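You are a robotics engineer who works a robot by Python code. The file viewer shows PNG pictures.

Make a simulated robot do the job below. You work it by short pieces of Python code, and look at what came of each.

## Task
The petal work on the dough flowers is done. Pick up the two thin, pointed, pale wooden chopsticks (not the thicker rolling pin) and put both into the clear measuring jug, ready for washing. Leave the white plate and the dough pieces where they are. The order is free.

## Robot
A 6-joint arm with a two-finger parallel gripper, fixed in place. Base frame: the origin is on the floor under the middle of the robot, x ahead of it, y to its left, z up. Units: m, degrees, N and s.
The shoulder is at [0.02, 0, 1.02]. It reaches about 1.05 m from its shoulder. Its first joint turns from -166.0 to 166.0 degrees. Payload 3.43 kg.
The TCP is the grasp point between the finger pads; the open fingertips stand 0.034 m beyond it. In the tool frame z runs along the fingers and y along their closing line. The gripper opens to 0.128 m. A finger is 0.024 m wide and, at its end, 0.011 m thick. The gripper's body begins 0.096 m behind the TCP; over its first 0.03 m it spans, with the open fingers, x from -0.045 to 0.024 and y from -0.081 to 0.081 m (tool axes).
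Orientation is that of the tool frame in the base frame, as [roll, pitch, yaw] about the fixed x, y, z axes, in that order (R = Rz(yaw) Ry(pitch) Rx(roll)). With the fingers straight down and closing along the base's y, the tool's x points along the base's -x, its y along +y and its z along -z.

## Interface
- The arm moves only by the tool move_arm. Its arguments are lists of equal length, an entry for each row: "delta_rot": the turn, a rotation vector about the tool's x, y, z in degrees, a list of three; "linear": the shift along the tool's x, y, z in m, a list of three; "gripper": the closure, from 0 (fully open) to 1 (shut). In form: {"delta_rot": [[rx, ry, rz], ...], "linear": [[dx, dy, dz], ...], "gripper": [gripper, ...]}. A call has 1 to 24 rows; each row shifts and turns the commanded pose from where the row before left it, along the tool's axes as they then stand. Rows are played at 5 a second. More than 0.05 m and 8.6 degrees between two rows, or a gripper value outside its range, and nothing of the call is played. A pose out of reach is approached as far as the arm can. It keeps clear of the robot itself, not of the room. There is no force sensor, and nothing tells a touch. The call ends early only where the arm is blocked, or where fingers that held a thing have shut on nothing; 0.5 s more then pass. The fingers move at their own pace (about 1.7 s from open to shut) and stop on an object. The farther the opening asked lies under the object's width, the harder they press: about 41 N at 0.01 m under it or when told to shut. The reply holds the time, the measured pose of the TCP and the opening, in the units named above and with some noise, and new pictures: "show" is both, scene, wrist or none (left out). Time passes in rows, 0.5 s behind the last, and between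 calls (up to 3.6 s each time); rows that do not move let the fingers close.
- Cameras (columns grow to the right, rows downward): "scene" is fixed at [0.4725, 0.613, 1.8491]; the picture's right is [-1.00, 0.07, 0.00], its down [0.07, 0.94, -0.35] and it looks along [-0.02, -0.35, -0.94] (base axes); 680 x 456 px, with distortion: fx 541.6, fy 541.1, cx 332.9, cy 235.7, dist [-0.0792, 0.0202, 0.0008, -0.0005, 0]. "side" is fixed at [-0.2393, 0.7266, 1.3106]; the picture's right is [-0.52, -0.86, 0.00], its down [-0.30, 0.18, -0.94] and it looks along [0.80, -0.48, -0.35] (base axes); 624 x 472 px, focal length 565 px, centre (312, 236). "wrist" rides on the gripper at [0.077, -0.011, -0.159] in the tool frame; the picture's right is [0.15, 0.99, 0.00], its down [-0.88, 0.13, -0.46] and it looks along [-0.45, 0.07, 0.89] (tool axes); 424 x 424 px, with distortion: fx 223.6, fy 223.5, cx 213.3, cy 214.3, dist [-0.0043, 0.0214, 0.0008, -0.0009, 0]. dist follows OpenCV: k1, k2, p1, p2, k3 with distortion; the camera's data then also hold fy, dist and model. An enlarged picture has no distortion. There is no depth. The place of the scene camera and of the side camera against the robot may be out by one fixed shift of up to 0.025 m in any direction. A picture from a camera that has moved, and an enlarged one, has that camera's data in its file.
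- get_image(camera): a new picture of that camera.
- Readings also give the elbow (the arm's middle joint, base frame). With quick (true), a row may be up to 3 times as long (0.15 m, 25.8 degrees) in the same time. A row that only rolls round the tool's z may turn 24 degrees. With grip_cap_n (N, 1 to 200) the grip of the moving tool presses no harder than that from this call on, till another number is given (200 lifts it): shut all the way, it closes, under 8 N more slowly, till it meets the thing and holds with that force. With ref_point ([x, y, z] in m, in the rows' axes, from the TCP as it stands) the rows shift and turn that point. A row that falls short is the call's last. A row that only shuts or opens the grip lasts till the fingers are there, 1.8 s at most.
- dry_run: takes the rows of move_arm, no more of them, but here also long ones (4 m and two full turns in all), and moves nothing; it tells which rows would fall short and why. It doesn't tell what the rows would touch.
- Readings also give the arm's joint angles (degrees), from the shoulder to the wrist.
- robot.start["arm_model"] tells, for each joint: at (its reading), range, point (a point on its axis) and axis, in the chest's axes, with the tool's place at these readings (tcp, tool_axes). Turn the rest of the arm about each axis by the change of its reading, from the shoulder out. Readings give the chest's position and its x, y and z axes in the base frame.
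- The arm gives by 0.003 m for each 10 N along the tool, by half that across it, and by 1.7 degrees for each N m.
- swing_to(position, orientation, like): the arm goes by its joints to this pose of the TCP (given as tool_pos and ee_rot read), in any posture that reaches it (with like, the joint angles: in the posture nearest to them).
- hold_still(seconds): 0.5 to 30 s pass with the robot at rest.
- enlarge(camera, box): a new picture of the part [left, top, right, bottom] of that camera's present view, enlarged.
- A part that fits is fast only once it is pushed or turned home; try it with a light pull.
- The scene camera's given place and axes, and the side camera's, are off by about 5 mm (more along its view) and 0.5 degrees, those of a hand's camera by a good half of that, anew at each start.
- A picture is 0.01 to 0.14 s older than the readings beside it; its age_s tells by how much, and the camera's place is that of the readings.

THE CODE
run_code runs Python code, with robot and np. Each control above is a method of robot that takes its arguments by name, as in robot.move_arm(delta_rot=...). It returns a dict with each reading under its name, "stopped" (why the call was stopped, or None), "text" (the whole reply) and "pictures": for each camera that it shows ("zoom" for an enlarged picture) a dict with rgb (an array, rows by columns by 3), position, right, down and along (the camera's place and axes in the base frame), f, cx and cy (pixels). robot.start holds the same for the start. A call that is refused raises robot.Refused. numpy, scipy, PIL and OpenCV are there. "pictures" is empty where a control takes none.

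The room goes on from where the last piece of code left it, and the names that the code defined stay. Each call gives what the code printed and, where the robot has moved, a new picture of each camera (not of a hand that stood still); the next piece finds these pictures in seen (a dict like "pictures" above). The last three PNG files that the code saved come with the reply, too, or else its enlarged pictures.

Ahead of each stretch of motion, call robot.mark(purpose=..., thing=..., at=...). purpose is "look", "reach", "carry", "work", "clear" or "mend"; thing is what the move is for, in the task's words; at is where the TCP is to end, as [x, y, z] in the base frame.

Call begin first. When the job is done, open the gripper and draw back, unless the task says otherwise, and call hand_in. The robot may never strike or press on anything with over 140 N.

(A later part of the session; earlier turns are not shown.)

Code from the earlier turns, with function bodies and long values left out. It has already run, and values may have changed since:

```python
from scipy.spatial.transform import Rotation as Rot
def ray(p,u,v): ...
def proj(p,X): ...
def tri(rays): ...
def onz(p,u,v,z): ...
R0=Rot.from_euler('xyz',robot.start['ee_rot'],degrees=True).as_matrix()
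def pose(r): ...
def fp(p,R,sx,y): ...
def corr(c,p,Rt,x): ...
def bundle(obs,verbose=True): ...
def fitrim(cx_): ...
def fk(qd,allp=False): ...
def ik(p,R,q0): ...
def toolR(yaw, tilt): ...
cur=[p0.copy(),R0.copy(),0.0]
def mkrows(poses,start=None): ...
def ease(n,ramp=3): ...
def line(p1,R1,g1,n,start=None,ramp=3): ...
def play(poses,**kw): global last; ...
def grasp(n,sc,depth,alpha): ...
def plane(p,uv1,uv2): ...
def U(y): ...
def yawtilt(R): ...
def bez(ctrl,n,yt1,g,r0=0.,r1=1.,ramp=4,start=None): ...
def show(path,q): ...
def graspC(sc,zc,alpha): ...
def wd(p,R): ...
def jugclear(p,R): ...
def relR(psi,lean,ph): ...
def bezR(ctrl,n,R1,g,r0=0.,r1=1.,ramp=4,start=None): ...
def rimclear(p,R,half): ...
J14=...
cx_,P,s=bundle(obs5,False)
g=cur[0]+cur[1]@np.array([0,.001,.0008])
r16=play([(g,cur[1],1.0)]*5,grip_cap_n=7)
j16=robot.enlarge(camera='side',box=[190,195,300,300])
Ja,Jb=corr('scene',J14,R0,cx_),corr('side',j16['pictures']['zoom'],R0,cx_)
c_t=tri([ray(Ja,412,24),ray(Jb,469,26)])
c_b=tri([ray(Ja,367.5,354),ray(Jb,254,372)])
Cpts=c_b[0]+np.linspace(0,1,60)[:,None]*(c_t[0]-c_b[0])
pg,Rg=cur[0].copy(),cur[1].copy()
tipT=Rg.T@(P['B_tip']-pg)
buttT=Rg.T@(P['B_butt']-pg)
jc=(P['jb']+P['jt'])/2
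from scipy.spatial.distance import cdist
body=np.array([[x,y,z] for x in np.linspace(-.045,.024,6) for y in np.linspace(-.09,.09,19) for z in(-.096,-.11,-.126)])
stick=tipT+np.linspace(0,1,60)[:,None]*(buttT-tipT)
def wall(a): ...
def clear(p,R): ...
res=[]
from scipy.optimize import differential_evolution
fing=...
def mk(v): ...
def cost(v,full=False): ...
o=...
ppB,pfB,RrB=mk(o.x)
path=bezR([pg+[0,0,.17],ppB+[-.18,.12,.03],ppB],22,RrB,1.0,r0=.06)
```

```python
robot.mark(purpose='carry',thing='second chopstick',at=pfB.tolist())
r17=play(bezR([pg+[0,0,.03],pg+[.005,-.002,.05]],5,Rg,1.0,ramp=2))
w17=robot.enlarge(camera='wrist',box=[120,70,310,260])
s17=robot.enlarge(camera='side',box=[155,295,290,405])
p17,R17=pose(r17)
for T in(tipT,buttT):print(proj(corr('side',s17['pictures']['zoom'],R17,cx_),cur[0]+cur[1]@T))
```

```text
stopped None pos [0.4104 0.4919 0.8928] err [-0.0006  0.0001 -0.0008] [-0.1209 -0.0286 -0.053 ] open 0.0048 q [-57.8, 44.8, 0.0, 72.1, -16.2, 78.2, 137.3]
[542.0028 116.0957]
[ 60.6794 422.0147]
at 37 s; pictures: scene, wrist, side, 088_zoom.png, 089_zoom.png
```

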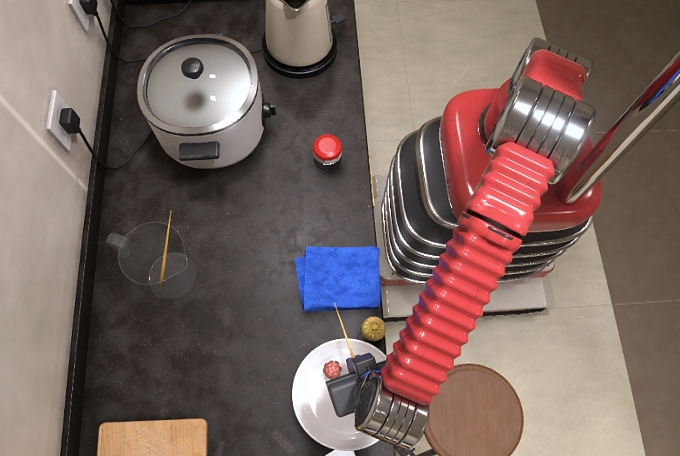

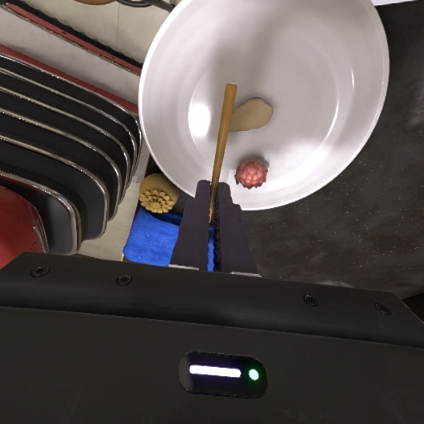

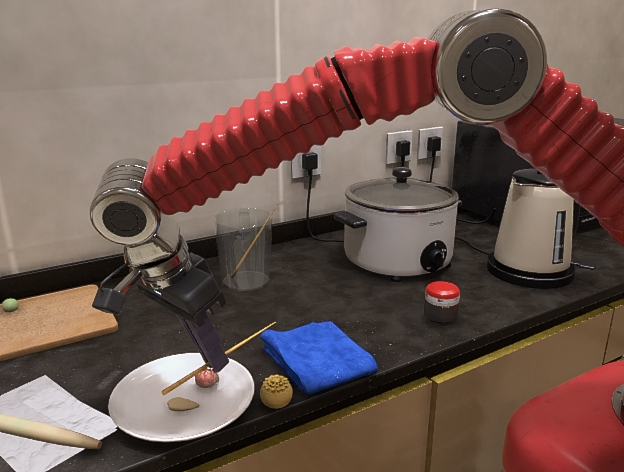

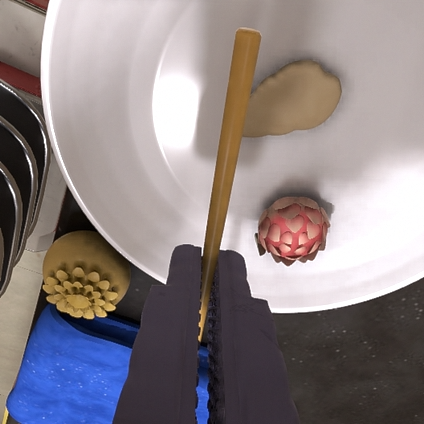

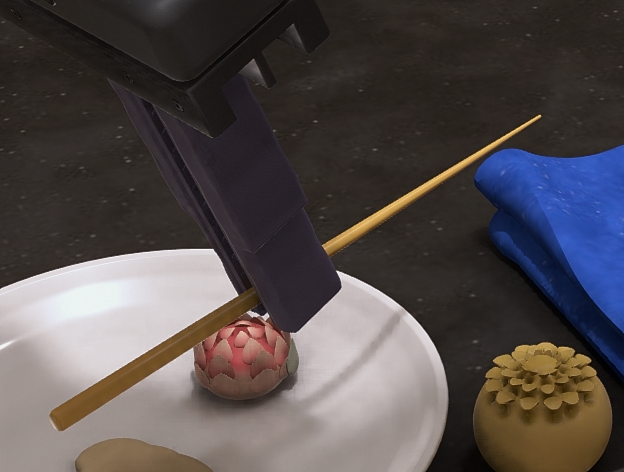

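```python
path=bezR([cur[0]+[.03,-.012,.13],ppB+[-.17,.115,.03],ppB],20,RrB,1.0,r0=0)
rows=mkrows(path);print(max(np.linalg.norm(rows['linear'],axis=1)),max(np.linalg.norm(rows['delta_rot'],axis=1)),[clear(p,R).min().round(3) for p,R,g in path[-7:]])
robot.mark(purpose='carry',thing='second chopstick',at=pfB.tolist())
r18=play(path)
w18=robot.enlarge(camera='wrist',box=[120,70,310,260])
s18=robot.enlarge(camera='side',box=[150,90,350,300])
c18=robot.enlarge(camera='scene',box=[70,180,230,310])
W18,S18,C18=[z['pictures']['zoom'] for z in (w18,s18,c18)]
p18,R18=pose(r18)
for X in(cur[0]+cur[1]@tipT,cur[0]+cur[1]@buttT):
    print(X,proj(corr('side',S18,R18,cx_),X),proj(corr('scene',C18,R18,cx_),X))
```

```text
0.02935943377970337 5.357557428857895 [np.float64(0.051), np.float64(0.036), np.float64(0.034), np.float64(0.047), np.float64(0.052), np.float64(0.052), np.float64(0.05)]
stopped None pos [0.7608 0.3055 1.0854] err [-0.0001 -0.0007 -0.0001] [-0.0101 -0.1128 -0.3391] open 0.0048 q [-9.0, 53.0, 0.0, 39.3, 48.7, 80.7, 86.1]
[0.7772 0.2752 0.965 ] [295.6257 260.3488] [312.0607 235.6161]
[0.7494 0.3641 1.1465] [198.3554  72.0648] [216.3154 292.0018]
at 41 s; pictures: scene, wrist, side, 092_zoom.png, 093_zoom.png, 094_zoom.png
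```

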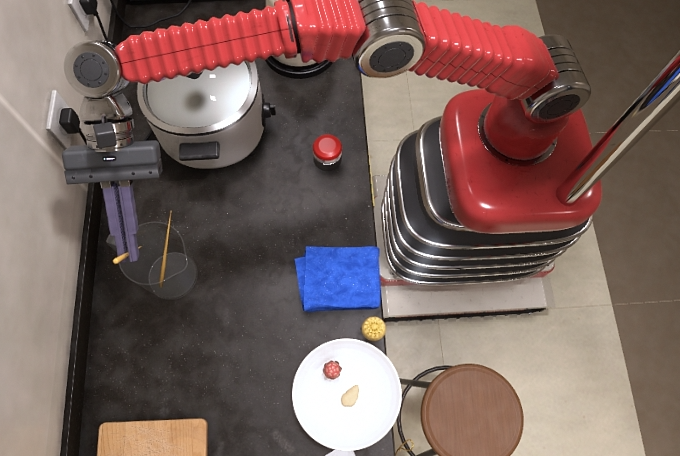

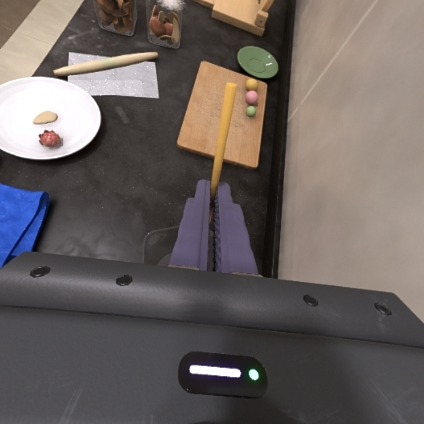

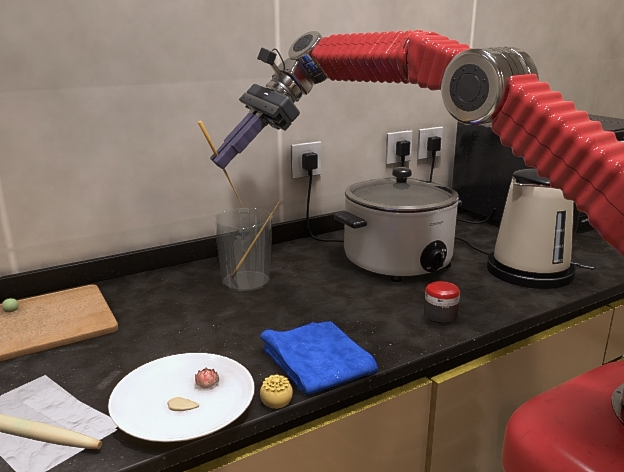

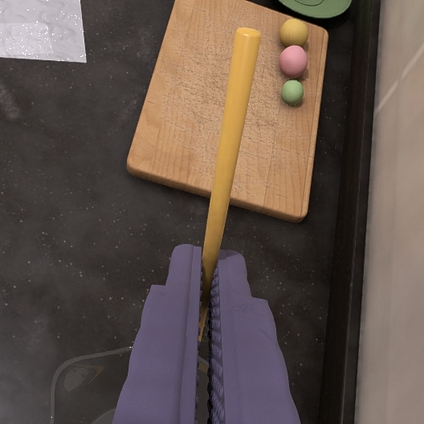

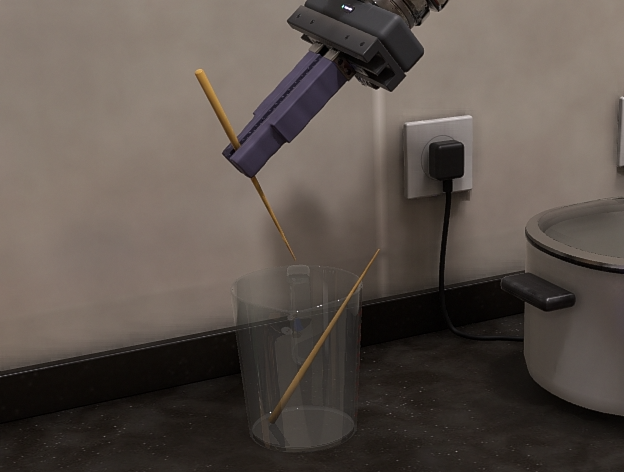

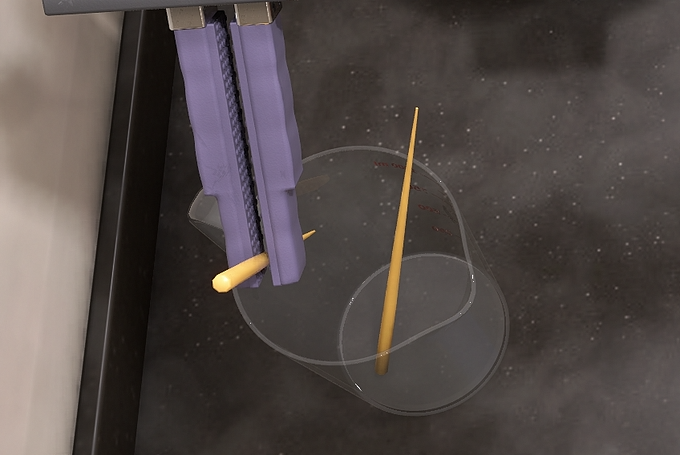

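```python
pf2=pfB+np.array([.0015,.002,0])
robot.mark(purpose='carry',thing='second chopstick',at=pf2.tolist())
r19=play(line(pf2,RrB,1.0,10,ramp=3))
s19=robot.enlarge(camera='side',box=[190,160,330,300])
c19=robot.enlarge(camera='scene',box=[80,180,230,310])
w19=robot.enlarge(camera='wrist',box=[90,50,330,290])
```

```text
stopped None pos [0.7758 0.2859 0.9256] err [ 0.0002  0.0007 -0.0009] [ 0.0643 -0.1011 -0.4049] open 0.0048 q [-7.3, 59.8, 0.0, 49.2, 51.8, 71.3, 71.7]
at 43 s; pictures: scene, wrist, side, 097_zoom.png, 098_zoom.png, 099_zoom.png
```

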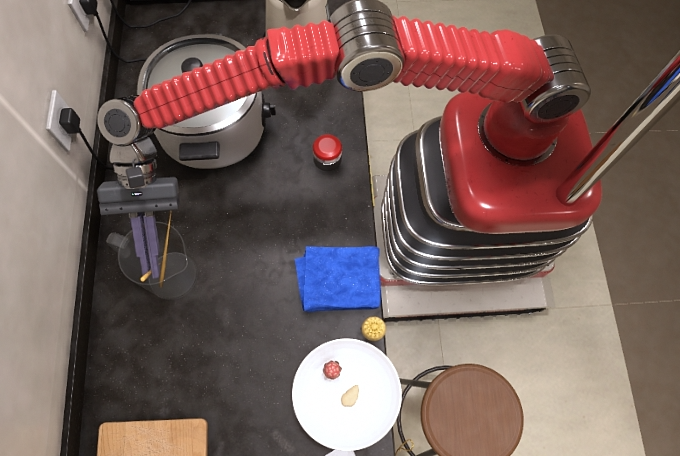

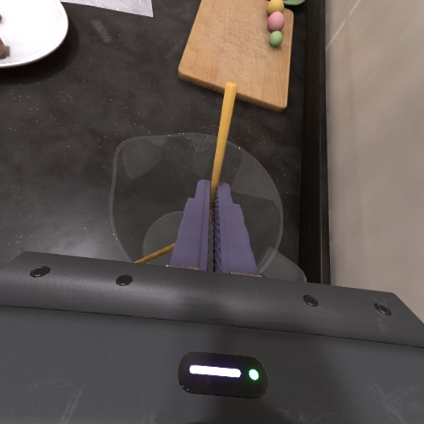

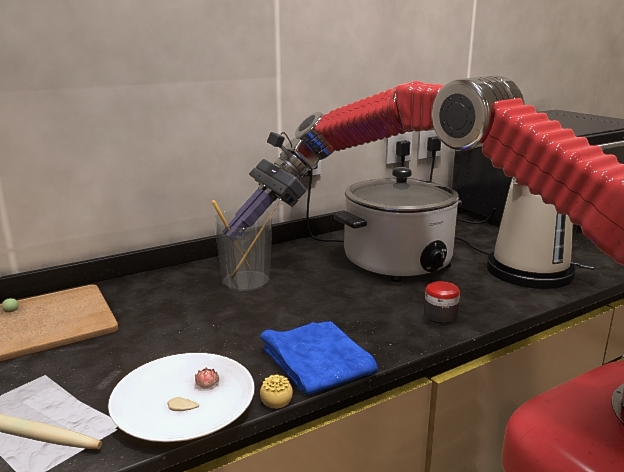

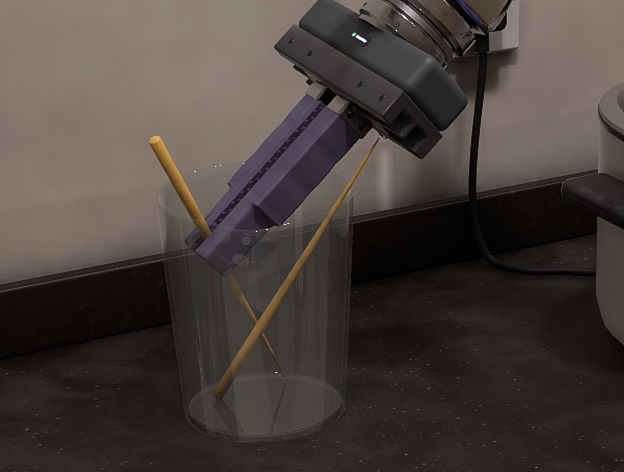

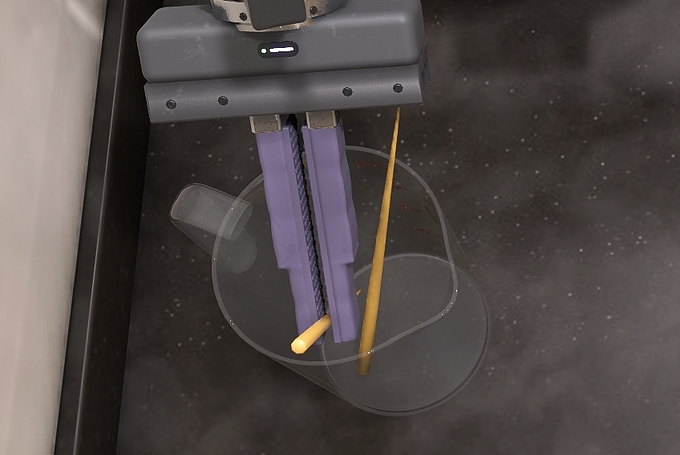

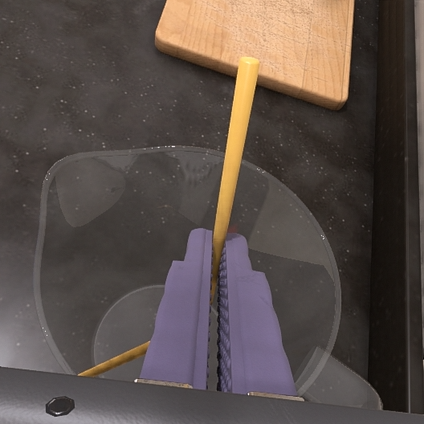

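```python
GO5=1-.015/.128
pend=np.array([.66,.22,1.15])
out=bezR([cur[0]+np.array([0,-.065,.11]),pend+[.07,-.01,-.01],pend],13,RrB,GO5,ramp=4)
out=[(p,R,0.0 if p[2]>1.06 else g) for p,R,g in out]
cl=np.array([clear(p,R)[[0,1,3,4]] for p,R,g in out]);print(cl.min(axis=0))
if cl.min()>.006:
    robot.mark(purpose='clear',thing='second chopstick',at=pend.tolist())
    r20=play([(cur[0],cur[1],GO5)]*2)
    if r20['opening']>.012:
        r21=play(out)
e1=robot.enlarge(camera='scene',box=[95,205,215,310]);e2=robot.enlarge(camera='side',box=[190,185,300,300]);e3=robot.enlarge(camera='scene',box=[285,295,435,455])
```

```text
[0.0101 0.0421 0.0145 0.0121]
stopped None pos [0.7764 0.2853 0.9272] err [0.0008 0.0001 0.0007] [ 0.0899 -0.1131 -0.339 ] open 0.0149 q [-7.3, 59.6, 0.0, 49.4, 51.8, 71.3, 71.7]
stopped None pos [0.6589 0.2194 1.1506] err [-0.0011 -0.0006  0.0006] [-0.0566 -0.1823  0.0563] open 0.1278 q [-2.8, 29.8, 0.0, 69.9, 49.5, 80.6, 76.6]
at 47 s; pictures: scene, wrist, side, 103_zoom.png, 104_zoom.png, 105_zoom.png
```

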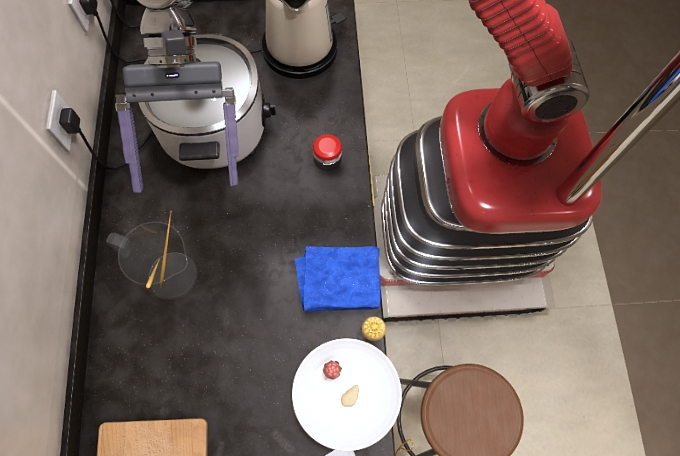

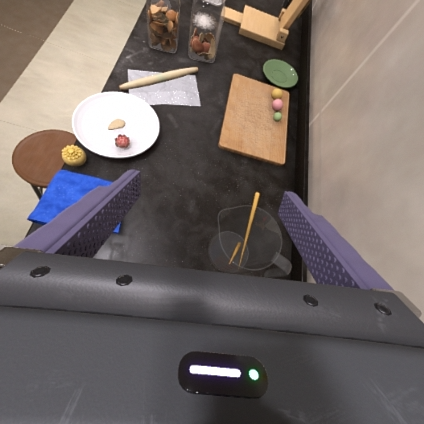

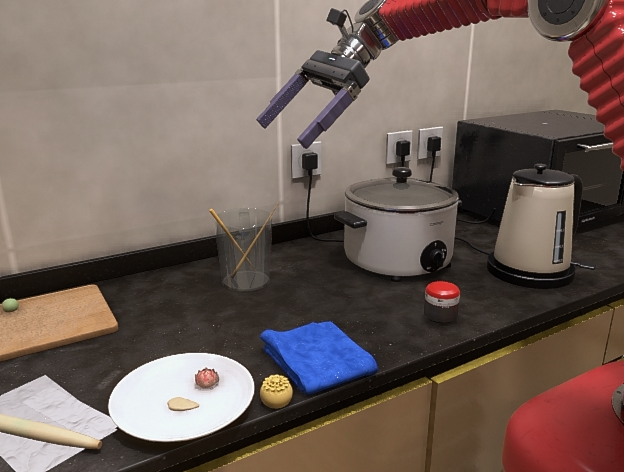

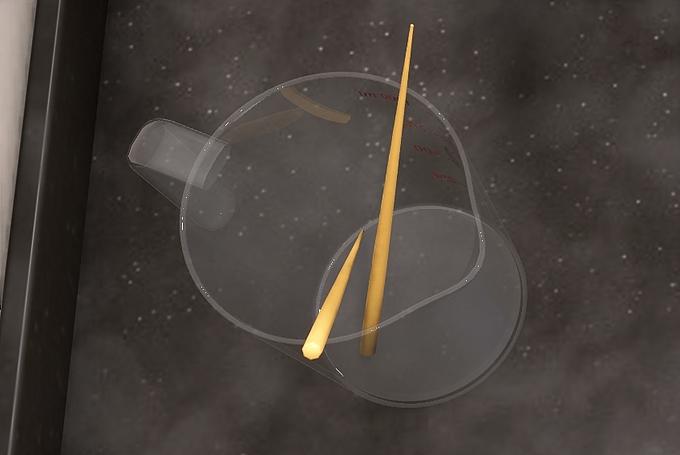

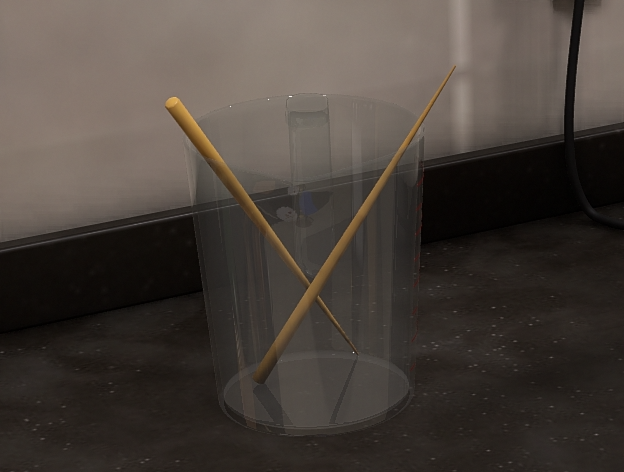

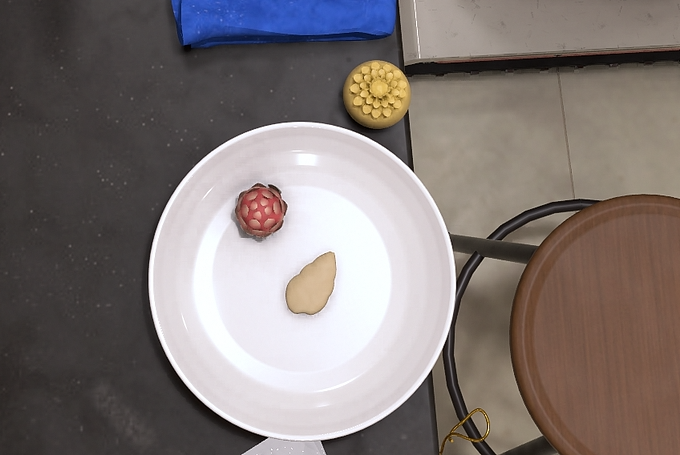

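Request:
hand_in()

```text
Handed in.
```

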